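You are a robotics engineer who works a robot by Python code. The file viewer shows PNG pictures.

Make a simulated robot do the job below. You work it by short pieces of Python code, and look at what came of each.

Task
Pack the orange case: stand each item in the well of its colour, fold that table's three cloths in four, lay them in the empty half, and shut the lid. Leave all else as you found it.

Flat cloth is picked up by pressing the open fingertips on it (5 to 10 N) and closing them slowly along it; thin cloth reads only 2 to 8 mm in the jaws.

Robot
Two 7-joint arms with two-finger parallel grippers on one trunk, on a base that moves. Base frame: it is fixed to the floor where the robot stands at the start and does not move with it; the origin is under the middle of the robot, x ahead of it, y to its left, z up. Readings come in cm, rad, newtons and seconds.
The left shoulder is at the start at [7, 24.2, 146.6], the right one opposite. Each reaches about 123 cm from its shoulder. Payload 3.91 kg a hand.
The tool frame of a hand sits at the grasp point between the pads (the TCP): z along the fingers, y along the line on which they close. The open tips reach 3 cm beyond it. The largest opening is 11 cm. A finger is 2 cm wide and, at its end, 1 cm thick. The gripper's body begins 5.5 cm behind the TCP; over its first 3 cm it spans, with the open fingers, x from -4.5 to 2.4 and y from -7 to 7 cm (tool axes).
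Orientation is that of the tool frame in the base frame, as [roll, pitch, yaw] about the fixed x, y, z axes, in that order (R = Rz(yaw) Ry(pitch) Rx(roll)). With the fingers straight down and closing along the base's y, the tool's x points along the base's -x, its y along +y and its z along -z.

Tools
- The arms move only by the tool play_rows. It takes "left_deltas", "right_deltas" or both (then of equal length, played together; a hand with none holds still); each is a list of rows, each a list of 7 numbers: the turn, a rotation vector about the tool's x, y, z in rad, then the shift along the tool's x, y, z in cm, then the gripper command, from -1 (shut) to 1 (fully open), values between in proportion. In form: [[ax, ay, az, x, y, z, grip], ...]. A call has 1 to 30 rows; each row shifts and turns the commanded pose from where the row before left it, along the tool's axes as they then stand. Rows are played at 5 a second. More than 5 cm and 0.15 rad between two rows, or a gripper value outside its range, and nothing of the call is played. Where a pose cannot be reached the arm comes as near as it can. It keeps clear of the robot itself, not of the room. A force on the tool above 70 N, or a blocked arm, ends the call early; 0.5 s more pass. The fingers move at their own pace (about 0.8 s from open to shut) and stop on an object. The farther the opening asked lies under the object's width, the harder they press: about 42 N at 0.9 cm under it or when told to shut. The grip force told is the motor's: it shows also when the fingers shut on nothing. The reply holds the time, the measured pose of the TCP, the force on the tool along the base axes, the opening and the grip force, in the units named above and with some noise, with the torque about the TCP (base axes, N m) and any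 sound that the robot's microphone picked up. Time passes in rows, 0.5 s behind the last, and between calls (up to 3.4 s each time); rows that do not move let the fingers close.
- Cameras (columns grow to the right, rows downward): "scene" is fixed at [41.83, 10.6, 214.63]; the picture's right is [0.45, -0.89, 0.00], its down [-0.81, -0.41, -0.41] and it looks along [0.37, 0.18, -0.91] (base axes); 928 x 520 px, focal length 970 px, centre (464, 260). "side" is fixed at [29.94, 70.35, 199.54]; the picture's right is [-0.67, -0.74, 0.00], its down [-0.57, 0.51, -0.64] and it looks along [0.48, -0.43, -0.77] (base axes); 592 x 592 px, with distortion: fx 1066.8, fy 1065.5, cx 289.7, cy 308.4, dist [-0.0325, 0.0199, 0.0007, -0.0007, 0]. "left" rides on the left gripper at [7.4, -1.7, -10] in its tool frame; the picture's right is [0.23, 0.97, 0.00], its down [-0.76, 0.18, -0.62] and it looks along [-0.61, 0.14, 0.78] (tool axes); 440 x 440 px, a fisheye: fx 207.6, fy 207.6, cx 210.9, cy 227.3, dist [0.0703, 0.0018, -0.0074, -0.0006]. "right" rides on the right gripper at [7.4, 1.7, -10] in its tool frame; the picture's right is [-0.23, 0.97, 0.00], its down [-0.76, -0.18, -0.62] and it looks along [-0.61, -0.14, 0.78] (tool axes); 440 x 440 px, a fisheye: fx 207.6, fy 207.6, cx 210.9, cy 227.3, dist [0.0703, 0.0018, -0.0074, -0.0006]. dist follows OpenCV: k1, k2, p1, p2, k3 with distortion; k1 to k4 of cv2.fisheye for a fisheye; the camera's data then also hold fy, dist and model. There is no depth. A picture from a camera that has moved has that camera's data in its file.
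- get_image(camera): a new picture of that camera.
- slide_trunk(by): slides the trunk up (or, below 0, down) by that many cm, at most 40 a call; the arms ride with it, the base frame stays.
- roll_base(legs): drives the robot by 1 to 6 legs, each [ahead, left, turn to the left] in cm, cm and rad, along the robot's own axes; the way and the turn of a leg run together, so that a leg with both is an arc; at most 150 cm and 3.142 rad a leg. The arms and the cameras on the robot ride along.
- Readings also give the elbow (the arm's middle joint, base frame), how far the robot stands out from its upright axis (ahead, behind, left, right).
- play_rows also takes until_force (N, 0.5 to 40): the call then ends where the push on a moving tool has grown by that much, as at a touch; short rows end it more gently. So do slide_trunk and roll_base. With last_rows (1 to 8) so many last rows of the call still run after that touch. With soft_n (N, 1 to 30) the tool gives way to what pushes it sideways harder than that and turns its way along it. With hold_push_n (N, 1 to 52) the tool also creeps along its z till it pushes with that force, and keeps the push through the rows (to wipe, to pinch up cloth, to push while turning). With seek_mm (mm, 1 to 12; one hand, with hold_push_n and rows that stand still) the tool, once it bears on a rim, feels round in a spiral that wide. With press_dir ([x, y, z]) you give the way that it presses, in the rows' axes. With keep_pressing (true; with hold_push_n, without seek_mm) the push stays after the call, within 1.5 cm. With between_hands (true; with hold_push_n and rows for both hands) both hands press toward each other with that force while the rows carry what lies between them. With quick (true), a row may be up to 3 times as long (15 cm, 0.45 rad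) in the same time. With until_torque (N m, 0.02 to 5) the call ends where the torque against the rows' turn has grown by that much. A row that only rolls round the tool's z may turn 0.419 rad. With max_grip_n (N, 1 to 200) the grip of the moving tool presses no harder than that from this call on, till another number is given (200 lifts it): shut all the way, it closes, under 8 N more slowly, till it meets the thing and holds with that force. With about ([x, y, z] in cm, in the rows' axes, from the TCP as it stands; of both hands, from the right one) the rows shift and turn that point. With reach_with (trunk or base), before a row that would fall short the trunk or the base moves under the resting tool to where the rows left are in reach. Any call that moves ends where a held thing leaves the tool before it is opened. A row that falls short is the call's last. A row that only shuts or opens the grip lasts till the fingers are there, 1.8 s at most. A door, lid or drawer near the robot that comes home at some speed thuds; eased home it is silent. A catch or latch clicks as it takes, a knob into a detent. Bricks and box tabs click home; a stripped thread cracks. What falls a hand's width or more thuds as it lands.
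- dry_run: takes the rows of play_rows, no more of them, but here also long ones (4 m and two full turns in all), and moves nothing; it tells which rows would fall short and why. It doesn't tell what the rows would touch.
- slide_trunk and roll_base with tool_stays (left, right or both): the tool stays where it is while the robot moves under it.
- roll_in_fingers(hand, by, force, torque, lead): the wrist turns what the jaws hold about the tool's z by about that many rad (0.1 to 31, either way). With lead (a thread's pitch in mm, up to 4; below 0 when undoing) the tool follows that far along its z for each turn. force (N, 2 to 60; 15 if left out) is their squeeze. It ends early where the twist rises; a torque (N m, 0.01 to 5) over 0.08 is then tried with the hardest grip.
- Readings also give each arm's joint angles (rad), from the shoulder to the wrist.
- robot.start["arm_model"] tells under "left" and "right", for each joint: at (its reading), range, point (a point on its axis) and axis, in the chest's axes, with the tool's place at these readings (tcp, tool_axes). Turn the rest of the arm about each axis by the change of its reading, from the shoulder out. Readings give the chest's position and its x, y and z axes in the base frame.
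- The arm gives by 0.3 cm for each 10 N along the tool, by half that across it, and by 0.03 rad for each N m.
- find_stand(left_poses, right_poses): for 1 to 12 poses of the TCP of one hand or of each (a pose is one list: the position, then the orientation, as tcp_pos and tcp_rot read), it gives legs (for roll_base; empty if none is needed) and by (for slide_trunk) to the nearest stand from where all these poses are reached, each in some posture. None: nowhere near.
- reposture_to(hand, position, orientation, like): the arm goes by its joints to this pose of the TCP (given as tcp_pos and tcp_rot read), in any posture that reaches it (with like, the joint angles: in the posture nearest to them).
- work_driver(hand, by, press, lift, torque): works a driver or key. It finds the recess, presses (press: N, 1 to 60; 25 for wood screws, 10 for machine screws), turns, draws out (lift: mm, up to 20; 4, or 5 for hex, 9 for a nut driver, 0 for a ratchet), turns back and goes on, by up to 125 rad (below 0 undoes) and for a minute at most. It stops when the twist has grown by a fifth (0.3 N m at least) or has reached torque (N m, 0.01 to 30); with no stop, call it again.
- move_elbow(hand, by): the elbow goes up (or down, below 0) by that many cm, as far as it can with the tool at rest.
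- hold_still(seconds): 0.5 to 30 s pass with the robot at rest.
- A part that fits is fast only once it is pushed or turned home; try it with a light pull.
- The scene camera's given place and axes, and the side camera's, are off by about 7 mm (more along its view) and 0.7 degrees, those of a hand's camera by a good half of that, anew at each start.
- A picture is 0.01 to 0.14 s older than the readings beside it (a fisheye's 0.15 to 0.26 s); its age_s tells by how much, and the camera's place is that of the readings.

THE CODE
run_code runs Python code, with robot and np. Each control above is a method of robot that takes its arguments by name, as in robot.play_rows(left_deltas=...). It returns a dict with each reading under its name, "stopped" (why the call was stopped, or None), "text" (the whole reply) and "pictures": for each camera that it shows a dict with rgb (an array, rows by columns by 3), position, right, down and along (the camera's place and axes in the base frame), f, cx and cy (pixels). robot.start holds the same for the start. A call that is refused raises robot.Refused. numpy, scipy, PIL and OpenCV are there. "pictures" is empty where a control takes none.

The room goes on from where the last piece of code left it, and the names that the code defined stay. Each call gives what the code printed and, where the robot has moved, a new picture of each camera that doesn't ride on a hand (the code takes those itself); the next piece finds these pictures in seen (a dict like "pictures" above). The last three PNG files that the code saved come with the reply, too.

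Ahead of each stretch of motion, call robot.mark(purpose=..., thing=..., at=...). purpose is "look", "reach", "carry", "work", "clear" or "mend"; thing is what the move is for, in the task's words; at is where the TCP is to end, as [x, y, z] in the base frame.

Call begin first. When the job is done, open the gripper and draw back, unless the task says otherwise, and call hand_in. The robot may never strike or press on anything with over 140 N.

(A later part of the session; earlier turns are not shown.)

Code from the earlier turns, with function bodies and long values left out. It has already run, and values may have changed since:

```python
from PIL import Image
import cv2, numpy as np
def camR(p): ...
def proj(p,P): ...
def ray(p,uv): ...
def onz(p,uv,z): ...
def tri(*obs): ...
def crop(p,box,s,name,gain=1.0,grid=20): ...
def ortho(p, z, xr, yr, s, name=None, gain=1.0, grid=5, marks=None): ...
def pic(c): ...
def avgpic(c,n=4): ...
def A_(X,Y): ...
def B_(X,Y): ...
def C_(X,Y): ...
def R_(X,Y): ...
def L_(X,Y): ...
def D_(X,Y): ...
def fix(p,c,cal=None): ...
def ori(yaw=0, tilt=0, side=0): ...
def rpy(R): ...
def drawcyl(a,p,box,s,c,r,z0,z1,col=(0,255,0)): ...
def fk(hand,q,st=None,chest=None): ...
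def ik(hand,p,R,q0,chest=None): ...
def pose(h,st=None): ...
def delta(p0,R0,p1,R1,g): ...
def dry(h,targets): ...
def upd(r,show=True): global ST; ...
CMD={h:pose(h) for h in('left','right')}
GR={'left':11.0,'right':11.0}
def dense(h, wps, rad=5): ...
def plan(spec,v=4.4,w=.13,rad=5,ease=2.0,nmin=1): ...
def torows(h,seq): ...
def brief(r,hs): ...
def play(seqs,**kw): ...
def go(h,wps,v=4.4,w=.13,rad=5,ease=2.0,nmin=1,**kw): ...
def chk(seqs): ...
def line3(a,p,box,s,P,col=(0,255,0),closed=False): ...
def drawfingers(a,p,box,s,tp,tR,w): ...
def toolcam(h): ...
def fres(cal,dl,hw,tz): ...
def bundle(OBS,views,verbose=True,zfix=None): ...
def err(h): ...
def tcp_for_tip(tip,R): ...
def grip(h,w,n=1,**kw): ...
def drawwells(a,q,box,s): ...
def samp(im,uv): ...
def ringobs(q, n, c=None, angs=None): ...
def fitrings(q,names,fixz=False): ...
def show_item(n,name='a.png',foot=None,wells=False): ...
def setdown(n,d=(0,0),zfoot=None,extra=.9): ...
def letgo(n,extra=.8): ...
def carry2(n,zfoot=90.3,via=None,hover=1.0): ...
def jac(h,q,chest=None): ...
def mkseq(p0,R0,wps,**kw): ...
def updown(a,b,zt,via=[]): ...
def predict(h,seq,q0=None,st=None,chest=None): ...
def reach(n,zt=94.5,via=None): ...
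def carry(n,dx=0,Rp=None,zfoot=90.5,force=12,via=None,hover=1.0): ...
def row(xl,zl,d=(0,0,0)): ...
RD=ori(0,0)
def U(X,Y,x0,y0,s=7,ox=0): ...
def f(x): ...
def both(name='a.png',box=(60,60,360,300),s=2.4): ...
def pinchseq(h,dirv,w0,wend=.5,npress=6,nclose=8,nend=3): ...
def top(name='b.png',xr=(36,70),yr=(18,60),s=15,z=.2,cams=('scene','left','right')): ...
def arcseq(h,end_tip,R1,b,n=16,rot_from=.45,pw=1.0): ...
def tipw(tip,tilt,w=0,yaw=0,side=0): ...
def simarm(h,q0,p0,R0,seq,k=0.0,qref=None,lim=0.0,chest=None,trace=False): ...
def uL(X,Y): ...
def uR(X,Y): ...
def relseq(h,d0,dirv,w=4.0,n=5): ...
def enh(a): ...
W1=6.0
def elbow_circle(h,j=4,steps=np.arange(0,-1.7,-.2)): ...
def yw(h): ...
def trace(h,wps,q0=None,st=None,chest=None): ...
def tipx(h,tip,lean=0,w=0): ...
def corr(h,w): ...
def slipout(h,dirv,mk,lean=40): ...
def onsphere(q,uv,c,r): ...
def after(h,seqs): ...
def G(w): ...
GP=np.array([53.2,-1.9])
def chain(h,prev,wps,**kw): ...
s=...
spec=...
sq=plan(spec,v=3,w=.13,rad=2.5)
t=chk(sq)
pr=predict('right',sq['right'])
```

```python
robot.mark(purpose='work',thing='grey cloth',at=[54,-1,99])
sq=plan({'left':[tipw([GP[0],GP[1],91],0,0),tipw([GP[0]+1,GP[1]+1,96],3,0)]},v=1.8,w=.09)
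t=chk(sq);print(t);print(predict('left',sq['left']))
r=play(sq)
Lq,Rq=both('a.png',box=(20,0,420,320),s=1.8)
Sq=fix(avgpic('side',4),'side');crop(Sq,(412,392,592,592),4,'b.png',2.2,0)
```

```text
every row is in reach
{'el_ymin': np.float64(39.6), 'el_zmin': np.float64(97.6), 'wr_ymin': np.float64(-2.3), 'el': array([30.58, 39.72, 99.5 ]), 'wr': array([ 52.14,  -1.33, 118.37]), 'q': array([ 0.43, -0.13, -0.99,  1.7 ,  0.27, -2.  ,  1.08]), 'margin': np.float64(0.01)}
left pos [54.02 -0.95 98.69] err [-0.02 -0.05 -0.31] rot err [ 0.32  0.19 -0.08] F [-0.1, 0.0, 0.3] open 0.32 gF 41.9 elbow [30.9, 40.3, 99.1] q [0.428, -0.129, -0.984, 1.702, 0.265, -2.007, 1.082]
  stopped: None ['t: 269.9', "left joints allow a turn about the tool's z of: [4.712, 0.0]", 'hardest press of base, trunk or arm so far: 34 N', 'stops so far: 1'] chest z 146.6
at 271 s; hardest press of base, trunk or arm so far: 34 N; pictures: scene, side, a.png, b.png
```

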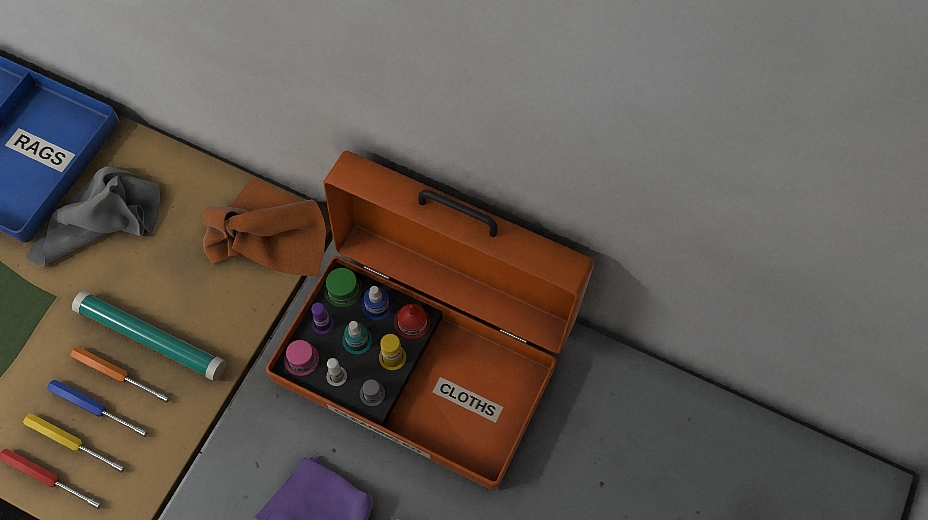

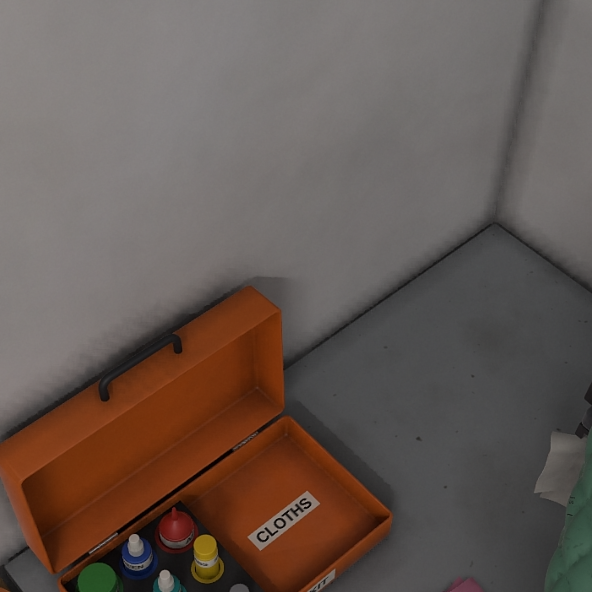

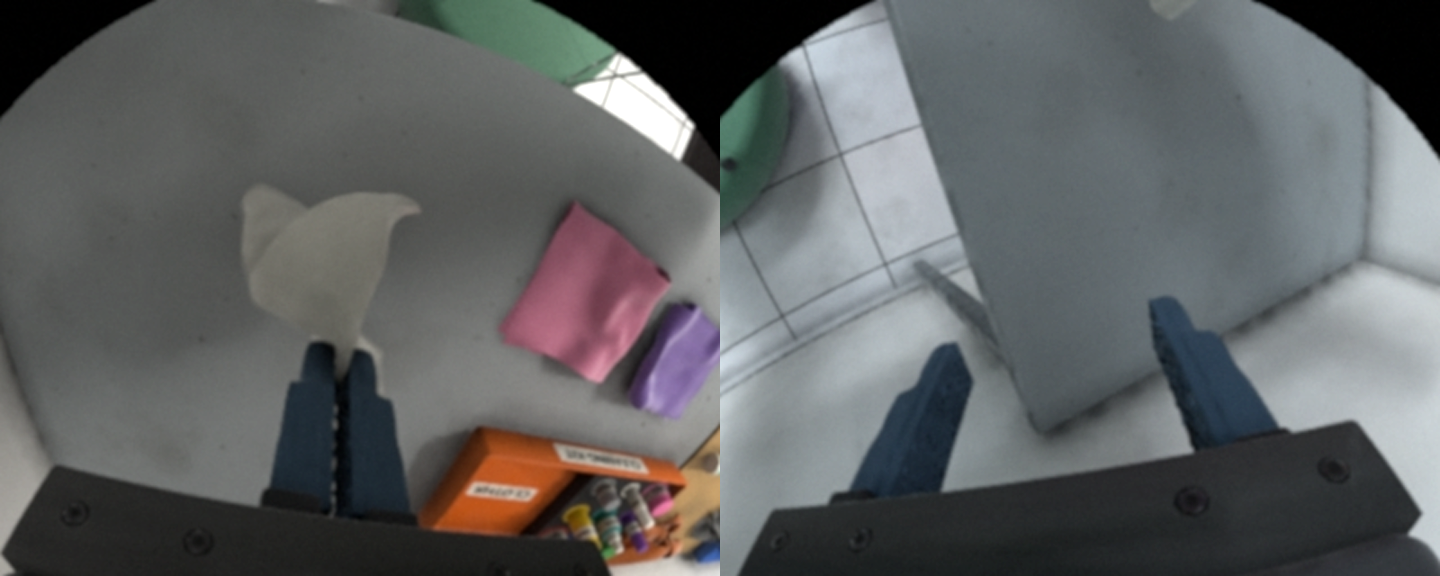

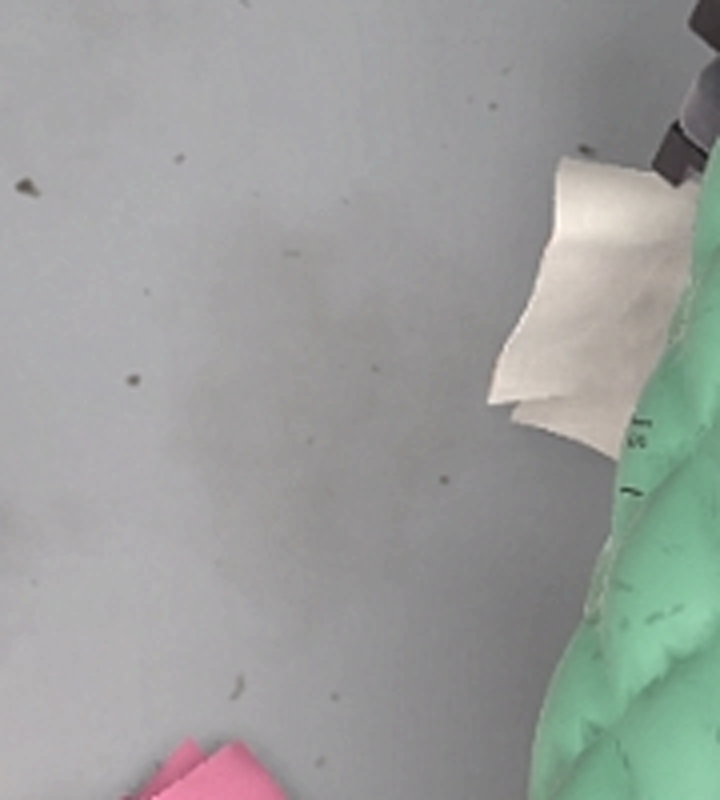

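```python
wps=[tipw([62,9,98],6,0,side=12),tipw([76.5,25,98],4,0,side=38),tipw([78.2,29,94.5],0,0,side=45)]
sq=plan({'left':wps},v=2.6,w=.09,rad=5)
t=chk(sq);print(len(sq['left']),t);print(predict('left',sq['left']))
s2=sq['left']+chain('left',sq['left'],[tipw([78.2,31.5,90.5],0,0,side=45),tipw([78.2,23,82.8],0,0,side=42)],v=2)
print(chk({'left':s2}));print(predict('left',s2))
assert 'every row' in t
robot.mark(purpose='carry',thing='grey cloth',at=[78.2,21,85])
r=play(sq)
def case(name='a.png'):
    global Cq,Sq,Lq
    Cq=fix(avgpic('scene',3),'scene');Sq=fix(avgpic('side',3),'side');Lq=fix(avgpic('left',3),'left')
    a=crop(Cq,(350,280,590,520),2.5,None,1.5,0);b=crop(Sq,(160,352,400,592),2.5,None,1.9,0);c=crop(Lq,(60,30,360,330),2,None,1.4,0)
    Image.fromarray(np.hstack([a,b,c])).save(name)
case()
```

```text
17 every row is in reach
{'el_ymin': np.float64(40.8), 'el_zmin': np.float64(100.1), 'wr_ymin': np.float64(-1.1), 'el': array([ 55.76,  55.24, 125.84]), 'wr': array([ 77.31,  12.9 , 110.06]), 'q': array([ 1.17,  0.18, -1.7 ,  1.28,  0.93, -2.01,  1.15]), 'margin': np.float64(0.0)}
every row is in reach
{'el_ymin': np.float64(40.8), 'el_zmin': np.float64(100.1), 'wr_ymin': np.float64(-1.1), 'el': array([ 53.22,  46.3 , 120.1 ]), 'wr': array([77.3 ,  7.73, 99.16]), 'q': array([ 1.06,  0.01, -1.73,  0.99,  0.88, -1.83,  1.12]), 'margin': np.float64(0.0)}
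left pos [78.24 26.84 96.34] err [ 0.04 -0.04 -0.28] rot err [0.01 0.11 0.09] F [0.0, -0.3, 0.2] open 0.32 gF 41.6 elbow [57.1, 56.1, 127.1] q [1.21, 0.175, -1.752, 1.292, 0.993, -1.981, 1.185]
  stopped: None ['t: 274.8', "left joints allow a turn about the tool's z of: [4.189, -1.745]", 'hardest press of base, trunk or arm so far: 34 N', 'stops so far: 1'] chest z 146.67
at 276 s; hardest press of base, trunk or arm so far: 34 N; pictures: scene, side, a.png
```

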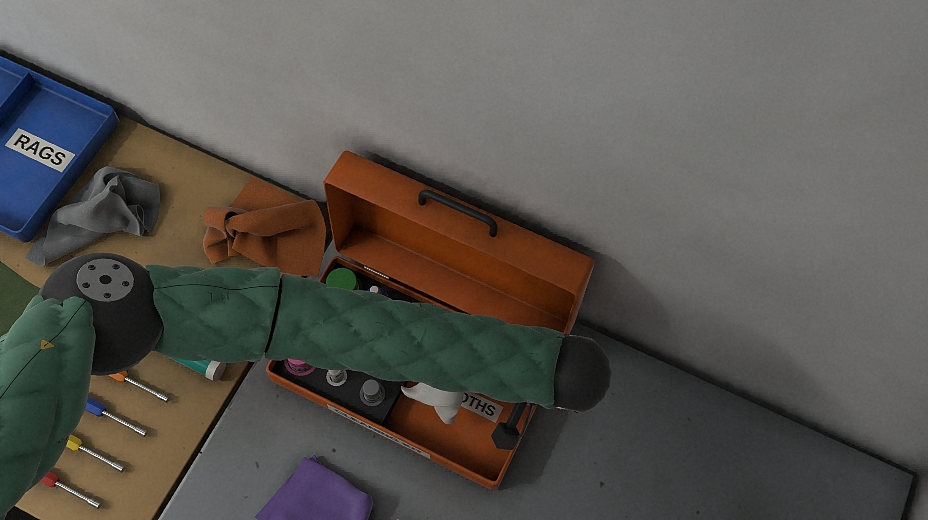

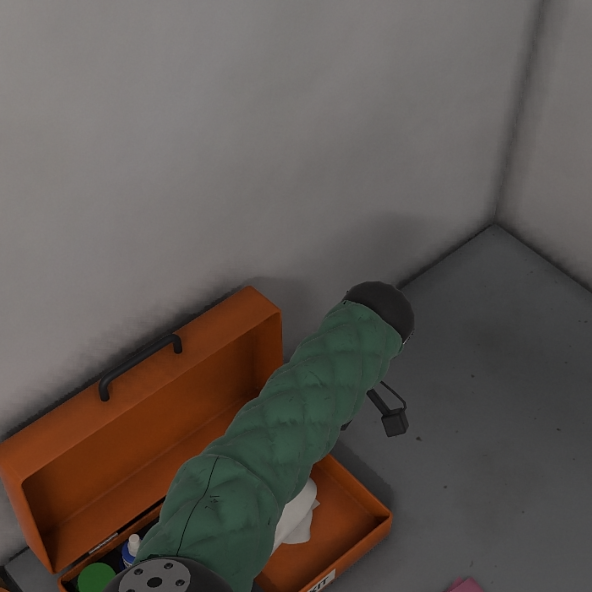

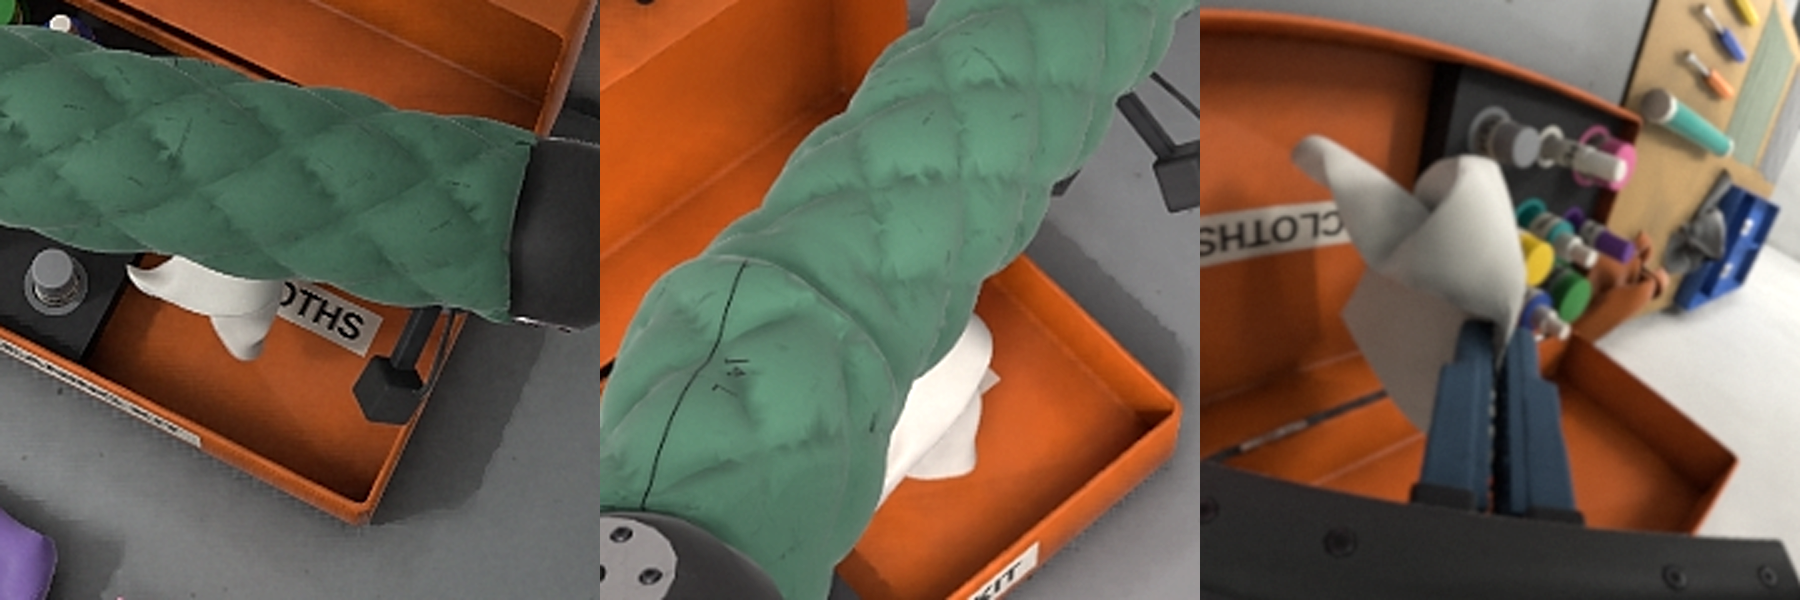

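```python
print(tri((Cq,(450,423)),(Lq,(114,99)),(Sq,(309,541))))
print(tri((Cq,(450,423)),(Lq,(114,99))))
print(tri((Cq,(402,388)),(Lq,(190,109))))
for uv in [(130,186),(172,246)]:
    print(uv,[onz(Lq,uv,z).round(1) for z in (83,85,87)])
print(tri((Sq,(319.5,503.5)),(Lq,(130,186))))
crop(Lq,(80,70,260,280),4.5,'a.png',1.4,20)
```

```text
(array([73.33, 26.56, 83.27]), [0.38, 0.26, 0.24])
(array([73.04, 25.99, 85.38]), [0.02, 0.02])
(array([74.09, 34.01, 85.37]), [0.39, 0.39])
(130, 186) [array([82.7, 29. , 83. ]), array([81.5, 28. , 85. ]), array([80.2, 27. , 87. ])]
(172, 246) [array([96.3, 36.9, 83. ]), array([93.6, 35.1, 85. ]), array([90.9, 33.2, 87. ])]
(array([75.02, 24.75, 91.39]), [2.12, 2.12])
at 276 s; hardest press of base, trunk or arm so far: 34 N; pictures: a.png
```

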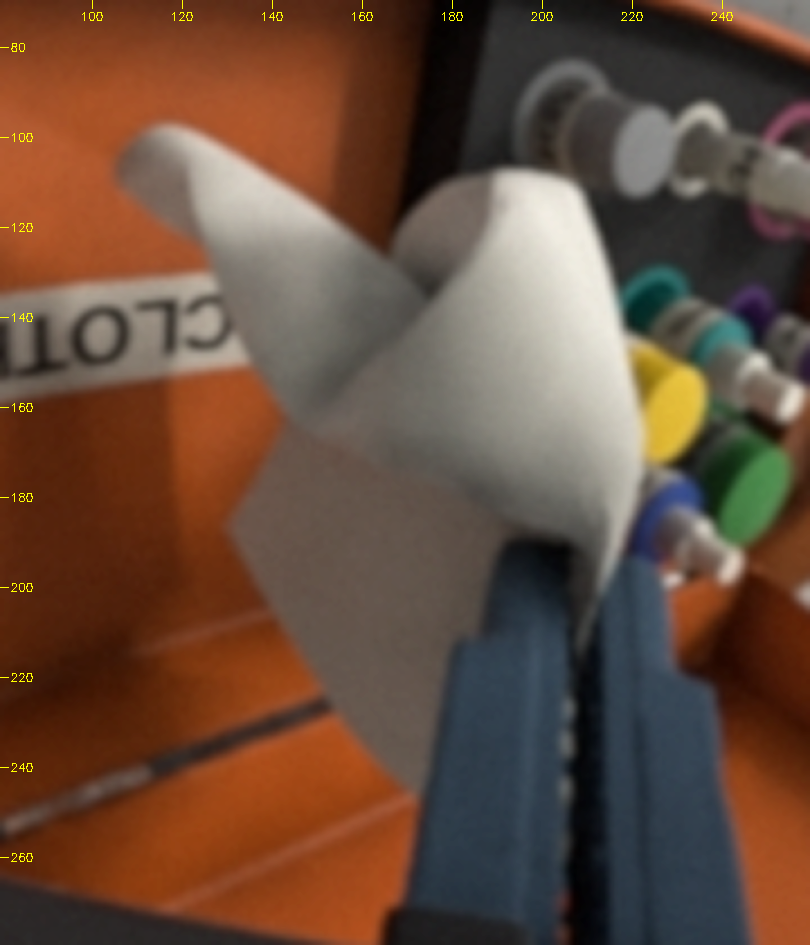

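```python
X=78.3
sq=plan({'left':[tipw([X,31.3,92.4],0,0,side=45),tipw([X,33.8,91.3],0,0,side=45),tipw([X,33.2,90.3],0,0,side=45),tipw([X,30.7,89.9],0,0,side=45),tipw([X,27.3,88.2],0,0,side=45)]},v=1.3,w=.09,rad=1.2)
t=chk(sq);print(len(sq['left']),t)
assert 'every row' in t
robot.mark(purpose='carry',thing='grey cloth',at=[X,20.3,85])
r=play(sq);case()
```

```text
12 every row is in reach
left pos [78.3  25.09 90.05] err [ 0.   -0.09 -0.27] rot err [0.01 0.11 0.02] F [0.0, 0.2, 0.4] open 0.32 gF 42.2 elbow [57.8, 51.2, 127.9] q [1.241, 0.079, -1.943, 1.159, 1.121, -1.82, 1.22]
  stopped: None ['t: 278.7', "left joints allow a turn about the tool's z of: [4.189, -1.92]", 'hardest press of base, trunk or arm so far: 34 N', 'stops so far: 1'] chest z 146.65
at 279 s; hardest press of base, trunk or arm so far: 34 N; pictures: scene, side, a.png
```

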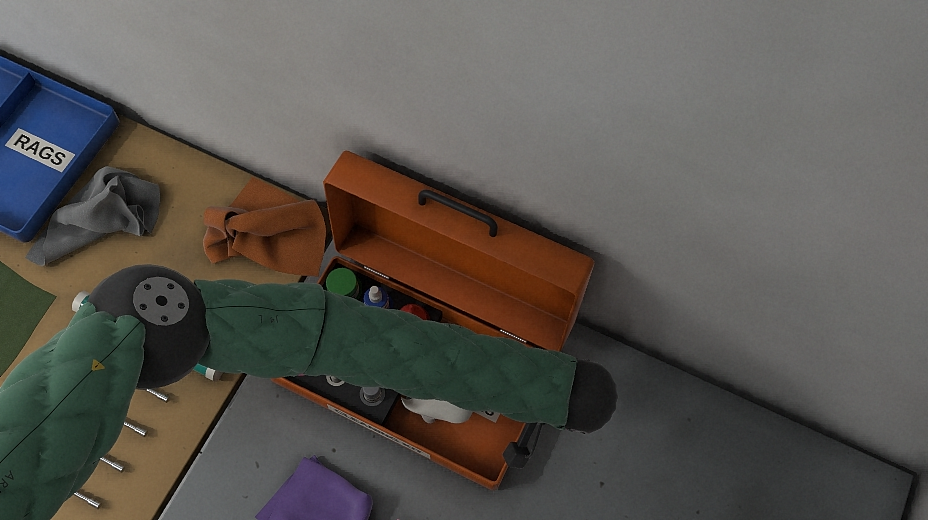

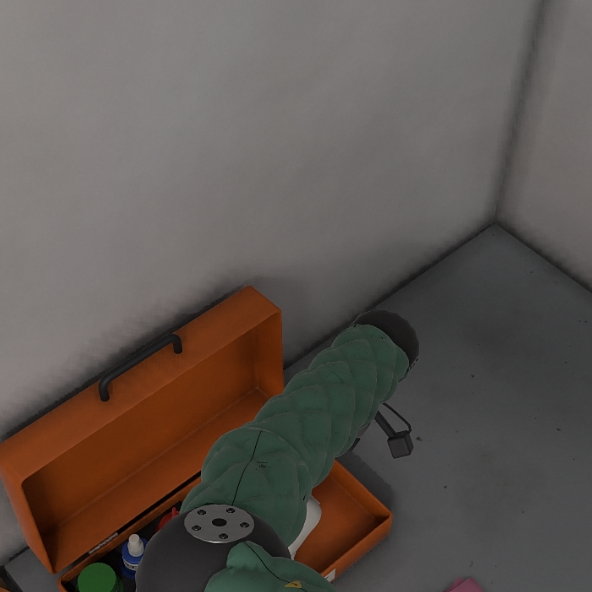

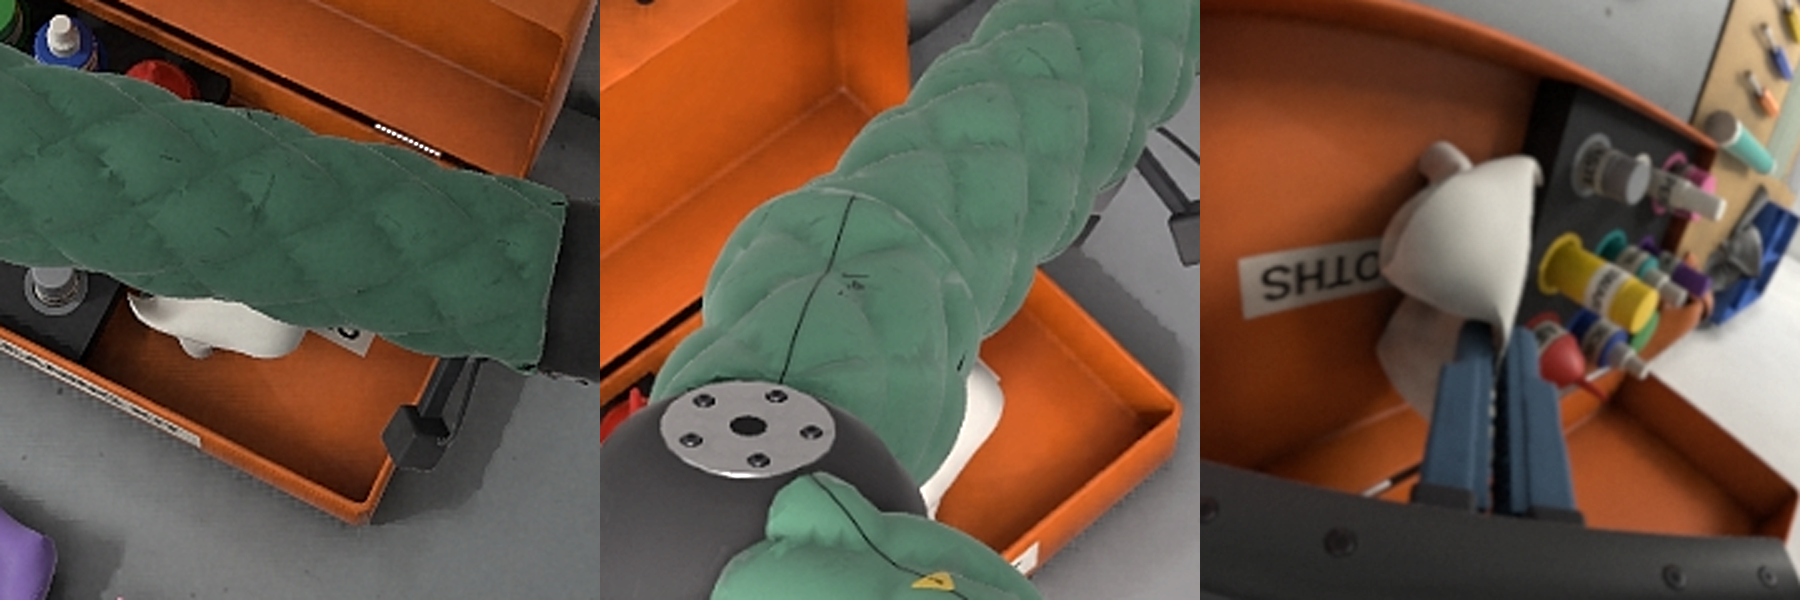

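```python
print(onz(Cq,(429,420),81),onz(Cq,(402,398),81.5))
sq=plan({'left':[tipw([X,24.2,85.6],0,0,side=44),tipw([X,21.9,83.2],0,0,side=42)]},v=1.3,w=.09,rad=2)
t=chk(sq);print(len(sq['left']),t)
assert 'every row' in t
r=play(sq);case()
Image.fromarray(np.hstack([ortho(q,81,(66,92),(14,40),22,gain=1.5,grid=2) for q in (Cq,Lq)])).save('b.png')
```

```text
[73.16 29.35 81.  ] [74.19 34.12 81.5 ]
8 every row is in reach
left pos [78.35 19.93 85.09] err [ 0.05  0.04 -0.34] rot err [ 0.43 -0.23 -0.02] F [0.0, 0.0, 0.4] open 0.32 gF 42.4 elbow [56.2, 45.2, 124.4] q [1.173, -0.031, -1.944, 0.986, 1.107, -1.742, 1.192]
  stopped: None ['t: 280.9', "left joints allow a turn about the tool's z of: [4.189, -1.92]", 'hardest press of base, trunk or arm so far: 34 N', 'stops so far: 1'] chest z 146.54
at 281 s; hardest press of base, trunk or arm so far: 34 N; pictures: scene, side, a.png, b.png
```

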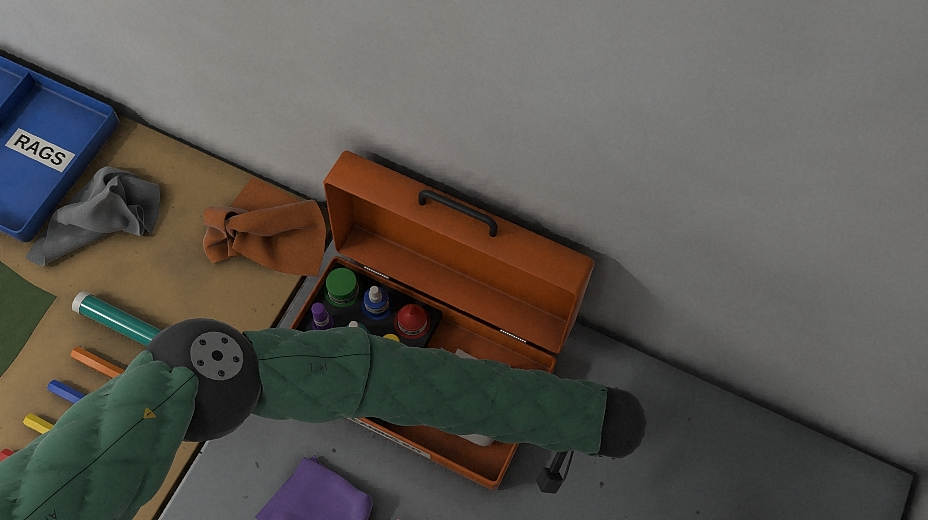

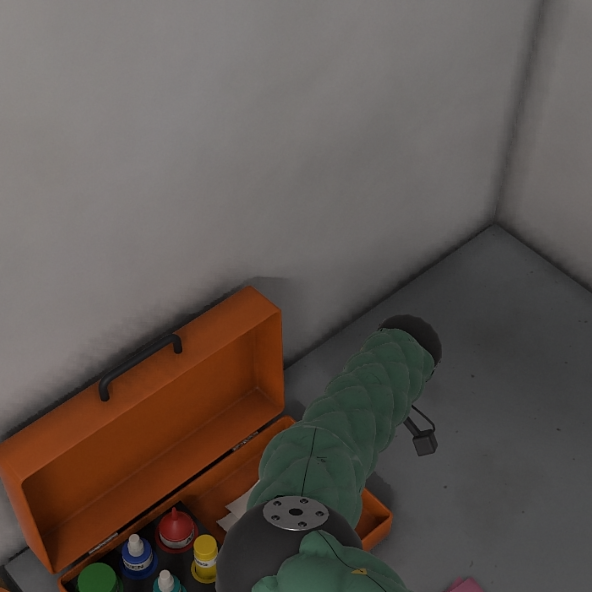

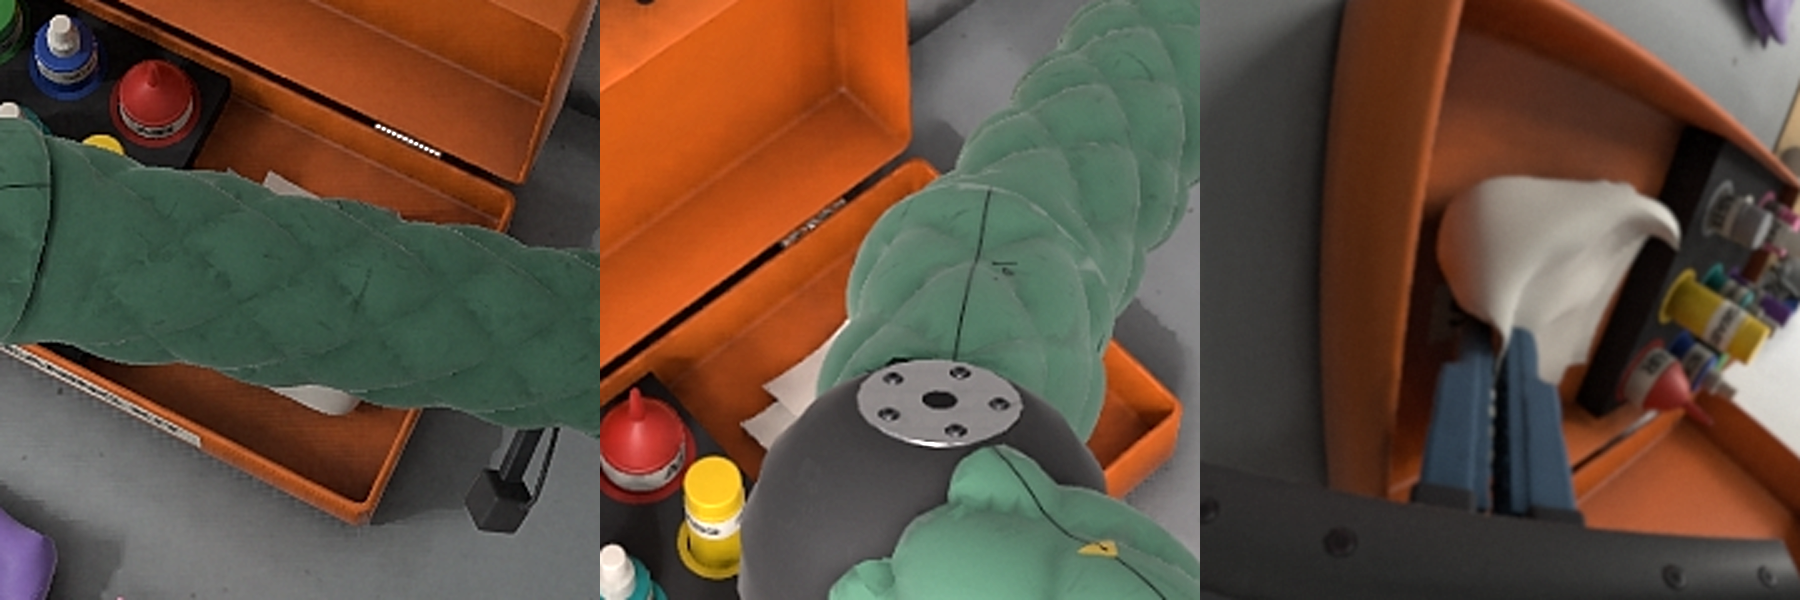

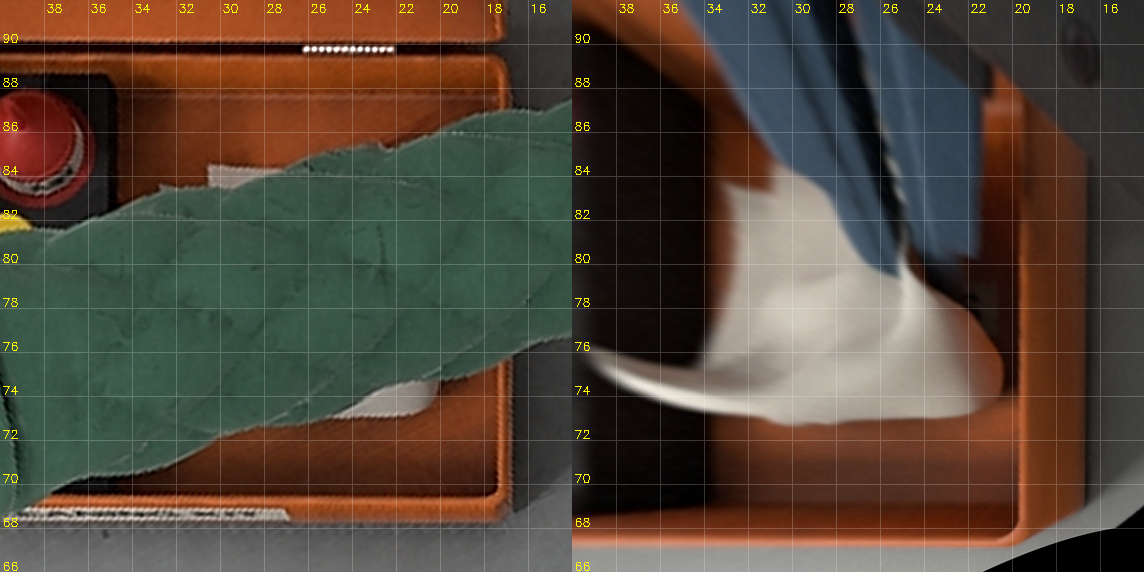

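```python
def rimclear(y,z,lean,w,rim=(17.6,84.6),sag=.3):
    a=np.radians(lean);d=np.array([rim[0]-y,rim[1]-(z-sag)])
    perp=-d[0]*np.cos(a)-d[1]*np.sin(a);s=-d[0]*np.sin(a)+d[1]*np.cos(a)
    o=w/2+(1.1 if s<1.8 else 1.8+.06*(s-2))
    return round(perp-o if s>0 else float(np.hypot(s,max(perp-o,0))),2),round(s,1)
SO=[(21.9,83.2,42,.3),(22.3,83.6,38,1.4),(22.6,83.9,34,2.3),(22.6,83.9,33,2.3),(22.1,84.7,33,2.4),(21.2,85.9,33,2.5),(20.2,87.4,32,2.7),(19.4,89.4,29,3),(19.2,92,24,3.5)]
for s in SO: print(s,rimclear(*s))
Image.fromarray(np.hstack([ortho(q,84.5,(66,92),(12,38),22,gain=1.5,grid=2) for q in (Cq,Sq,Lq)])).save('b.png')
p,R=pose('left')
im=crop(Lq,(100,150,300,330),4.5,None,1.6,0).copy()
for s in (0,1,2,3,4,5,6,7):
    for o in (0.16,1.16,2.16):
        uv=proj(Lq,p+R@np.array([1.0,-o,3-s]));cv2.circle(im,(int((uv[0]+.5-100)*4.5),int((uv[1]+.5-150)*4.5)),3,(255,255,0),-1)
Image.fromarray(im).save('a.png')
```

```text
(21.9, 83.2, 42, 0.3) (np.float64(-0.02), np.float64(4.1))
(22.3, 83.6, 38, 1.4) (np.float64(0.29), np.float64(3.9))
(22.6, 83.9, 34, 2.3) (np.float64(0.54), np.float64(3.6))
(22.6, 83.9, 33, 2.3) (np.float64(0.61), np.float64(3.6))
(22.1, 84.7, 33, 2.4) (np.float64(0.63), np.float64(2.6))
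(21.2, 85.9, 33, 2.5) (np.float64(1.21), np.float64(1.1))
(20.2, 87.4, 32, 2.7) (1.31, np.float64(-0.7))
(19.4, 89.4, 29, 3) (3.27, np.float64(-3.1))
(19.2, 92, 24, 3.5) (6.02, np.float64(-5.8))
Traceback (most recent call last):
  File "code117", line 13, in <module>
    uv=proj(Lq,p+R@np.array([1.0,-o,3-s]));cv2.circle(im,(int((uv[0]+.5-100)*4.5),int((uv[1]+.5-150)*4.5)),3,(255,255,0),-1)
                                                          ~~~^^^^^^^^^^^^^^^^^^^^
TypeError: only length-1 arrays can be converted to Python scalars
at 281 s; hardest press of base, trunk or arm so far: 34 N; pictures: b.png
```

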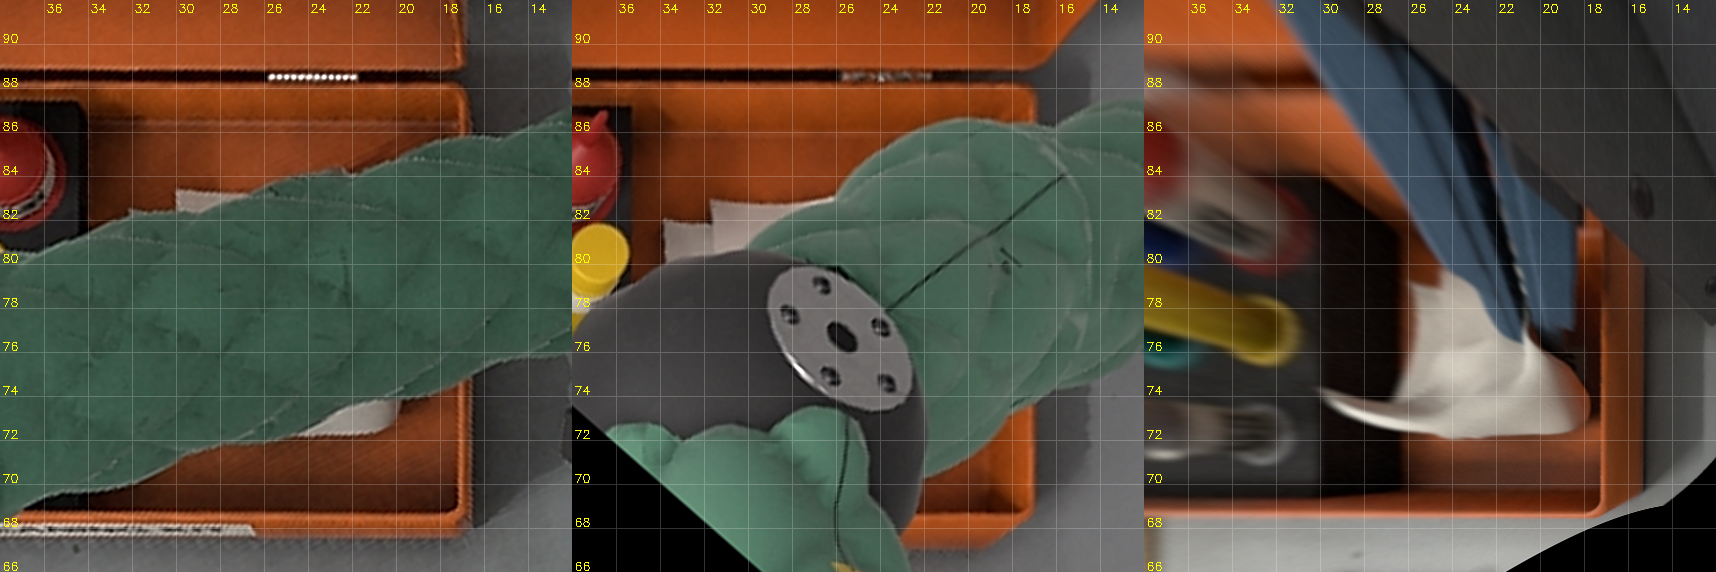

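```python
sq={'left':[tipw([X,y,z],0,w,side=l) for y,z,l,w in SO[1:]]}
t=chk(sq);print(t)
robot.mark(purpose='clear',thing='grey cloth',at=[X,18,94.7])
r=play(sq);case()
Image.fromarray(np.hstack([ortho(q,81,(66,92),(14,40),22,gain=1.5,grid=2) for q in (Cq,Lq)])).save('b.png')
```

```text
every row is in reach
left pos [78.3  17.97 94.53] err [ 0.   -0.01 -0.21] rot err [ 0.33 -0.12 -0.38] F [0.0, 0.0, 0.1] open 3.5 gF 0.1 elbow [58.2, 53.3, 129.4] q [1.26, 0.12, -1.792, 1.271, 1.19, -1.637, 1.239]
  stopped: None ['t: 283.0', "left joints allow a turn about the tool's z of: [4.189, -2.094]", 'hardest press of base, trunk or arm so far: 34 N', 'stops so far: 1'] chest z 146.61
at 283 s; hardest press of base, trunk or arm so far: 34 N; pictures: scene, side, a.png, b.png
```

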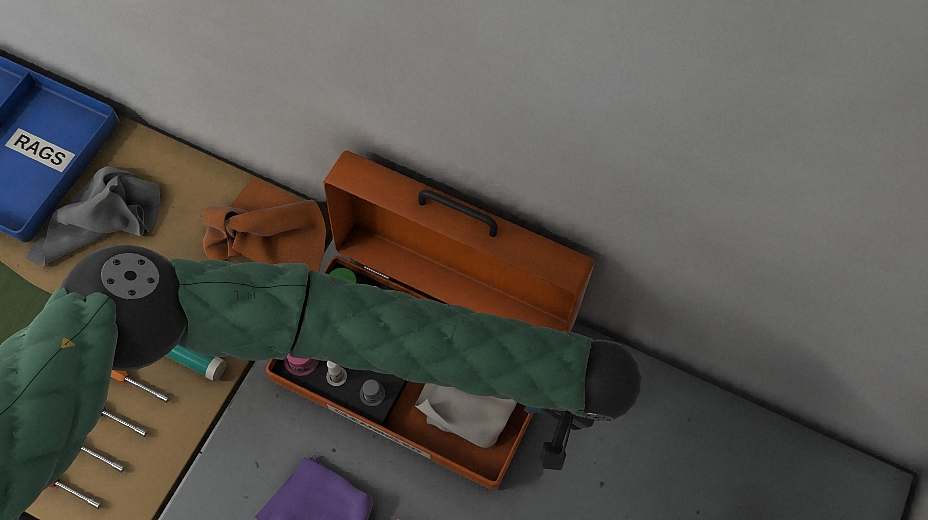

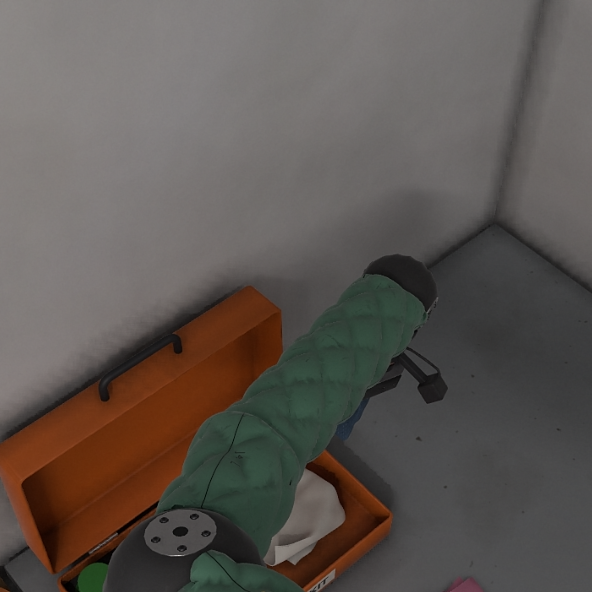

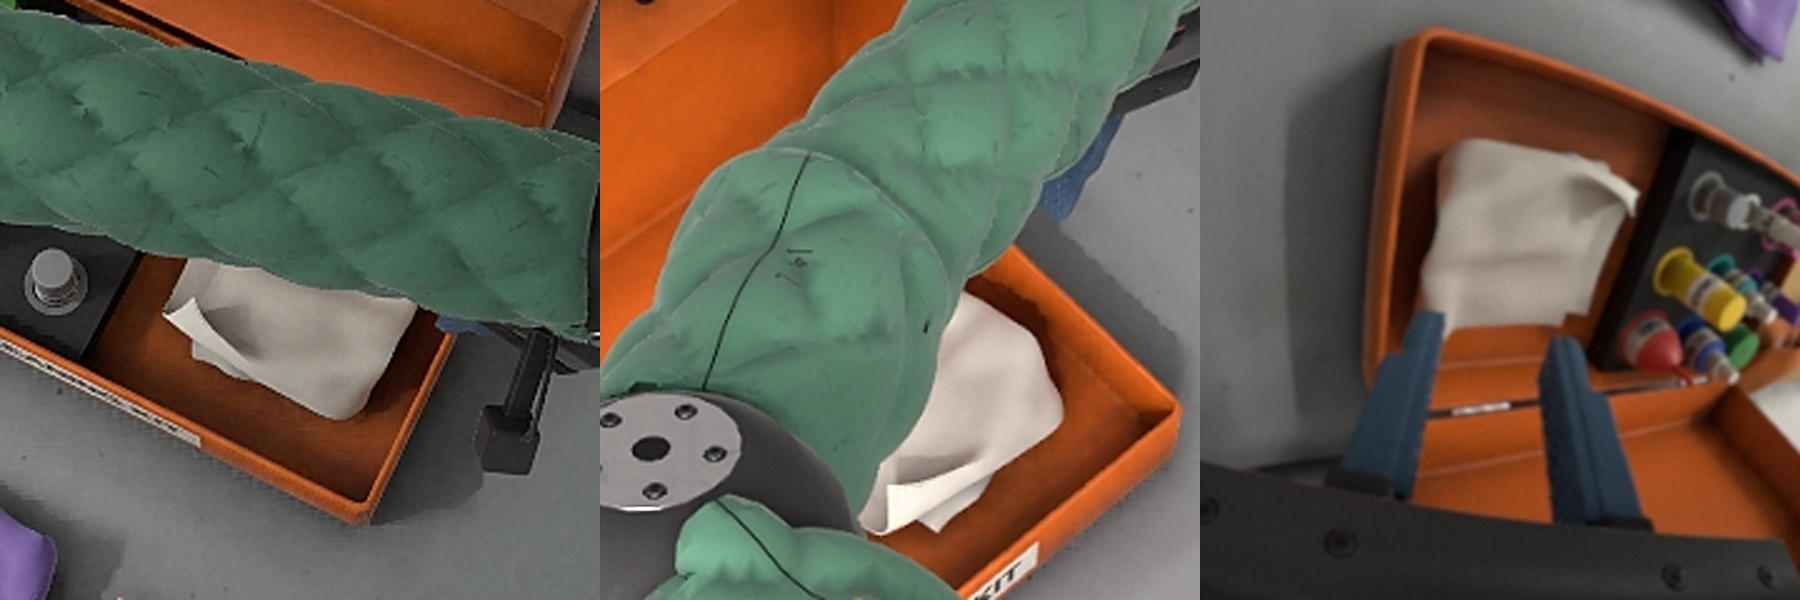

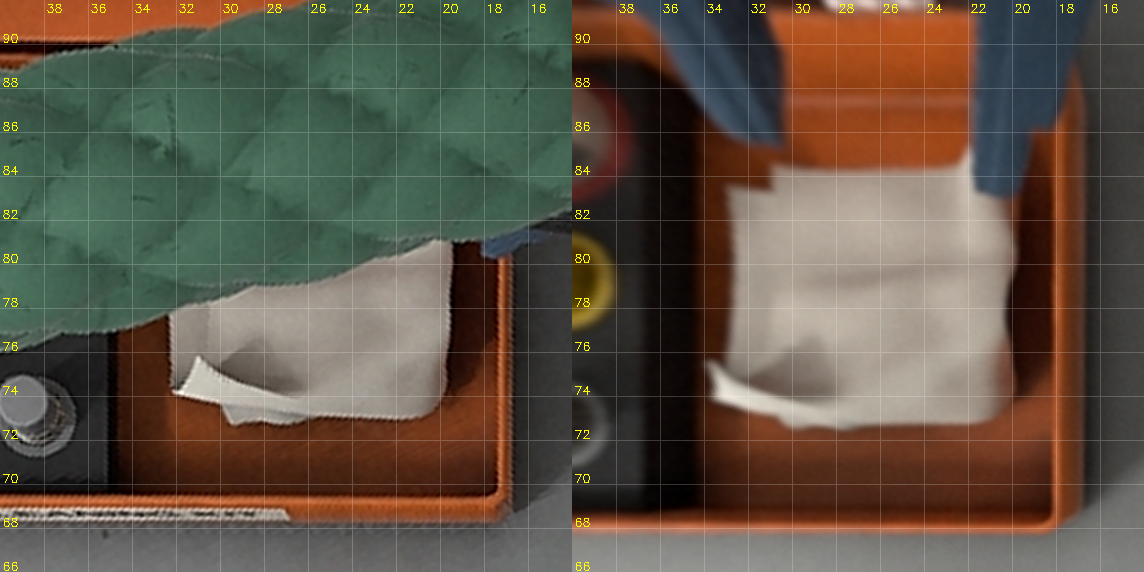

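```python
sq=plan({'left':[tipw([64,22,92],0,4,side=10),tipw([53.2,25.6,88.5],0,4.2),tipw([52.6,25.8,85],0,4.2)]},v=3.4,w=.11,rad=4)
t=chk(sq);print(len(sq['left']),t);print(predict('left',sq['left']))
assert 'every row' in t
robot.mark(purpose='reach',thing='pink cloth',at=[52.6,25.8,83.5])
r=play(sq);case('c.png')
crop(Lq,(20,0,420,320),2.5,'a.png',1.4,0)
Image.fromarray(np.hstack([ortho(Lq,z,(42,66),(10,48),20,gain=1.5,grid=2) for z in (80.6,81.6)])).save('b.png')
```

```text
11 every row is in reach
{'el_ymin': np.float64(53.6), 'el_zmin': np.float64(122.3), 'wr_ymin': np.float64(10.2), 'el': array([ 48.76,  72.9 , 122.34]), 'wr': array([ 51.57,  25.16, 107.54]), 'q': array([ 1.06,  0.51, -1.81,  1.95,  0.95, -1.32,  1.57]), 'margin': np.float64(0.38)}
left pos [52.59 25.86 87.69] err [-0.01  0.06 -0.31] rot err [ 0.32 -0.12 -0.21] F [-0.2, 0.0, 0.3] open 4.09 gF 0.1 elbow [49.1, 73.6, 121.7] q [1.054, 0.51, -1.812, 1.944, 0.944, -1.319, 1.569]
  stopped: None ['t: 285.5', "left joints allow a turn about the tool's z of: [4.887, -2.618]", 'hardest press of base, trunk or arm so far: 34 N', 'stops so far: 1'] chest z 146.6
at 286 s; hardest press of base, trunk or arm so far: 34 N; pictures: scene, side, c.png, a.png, b.png
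```

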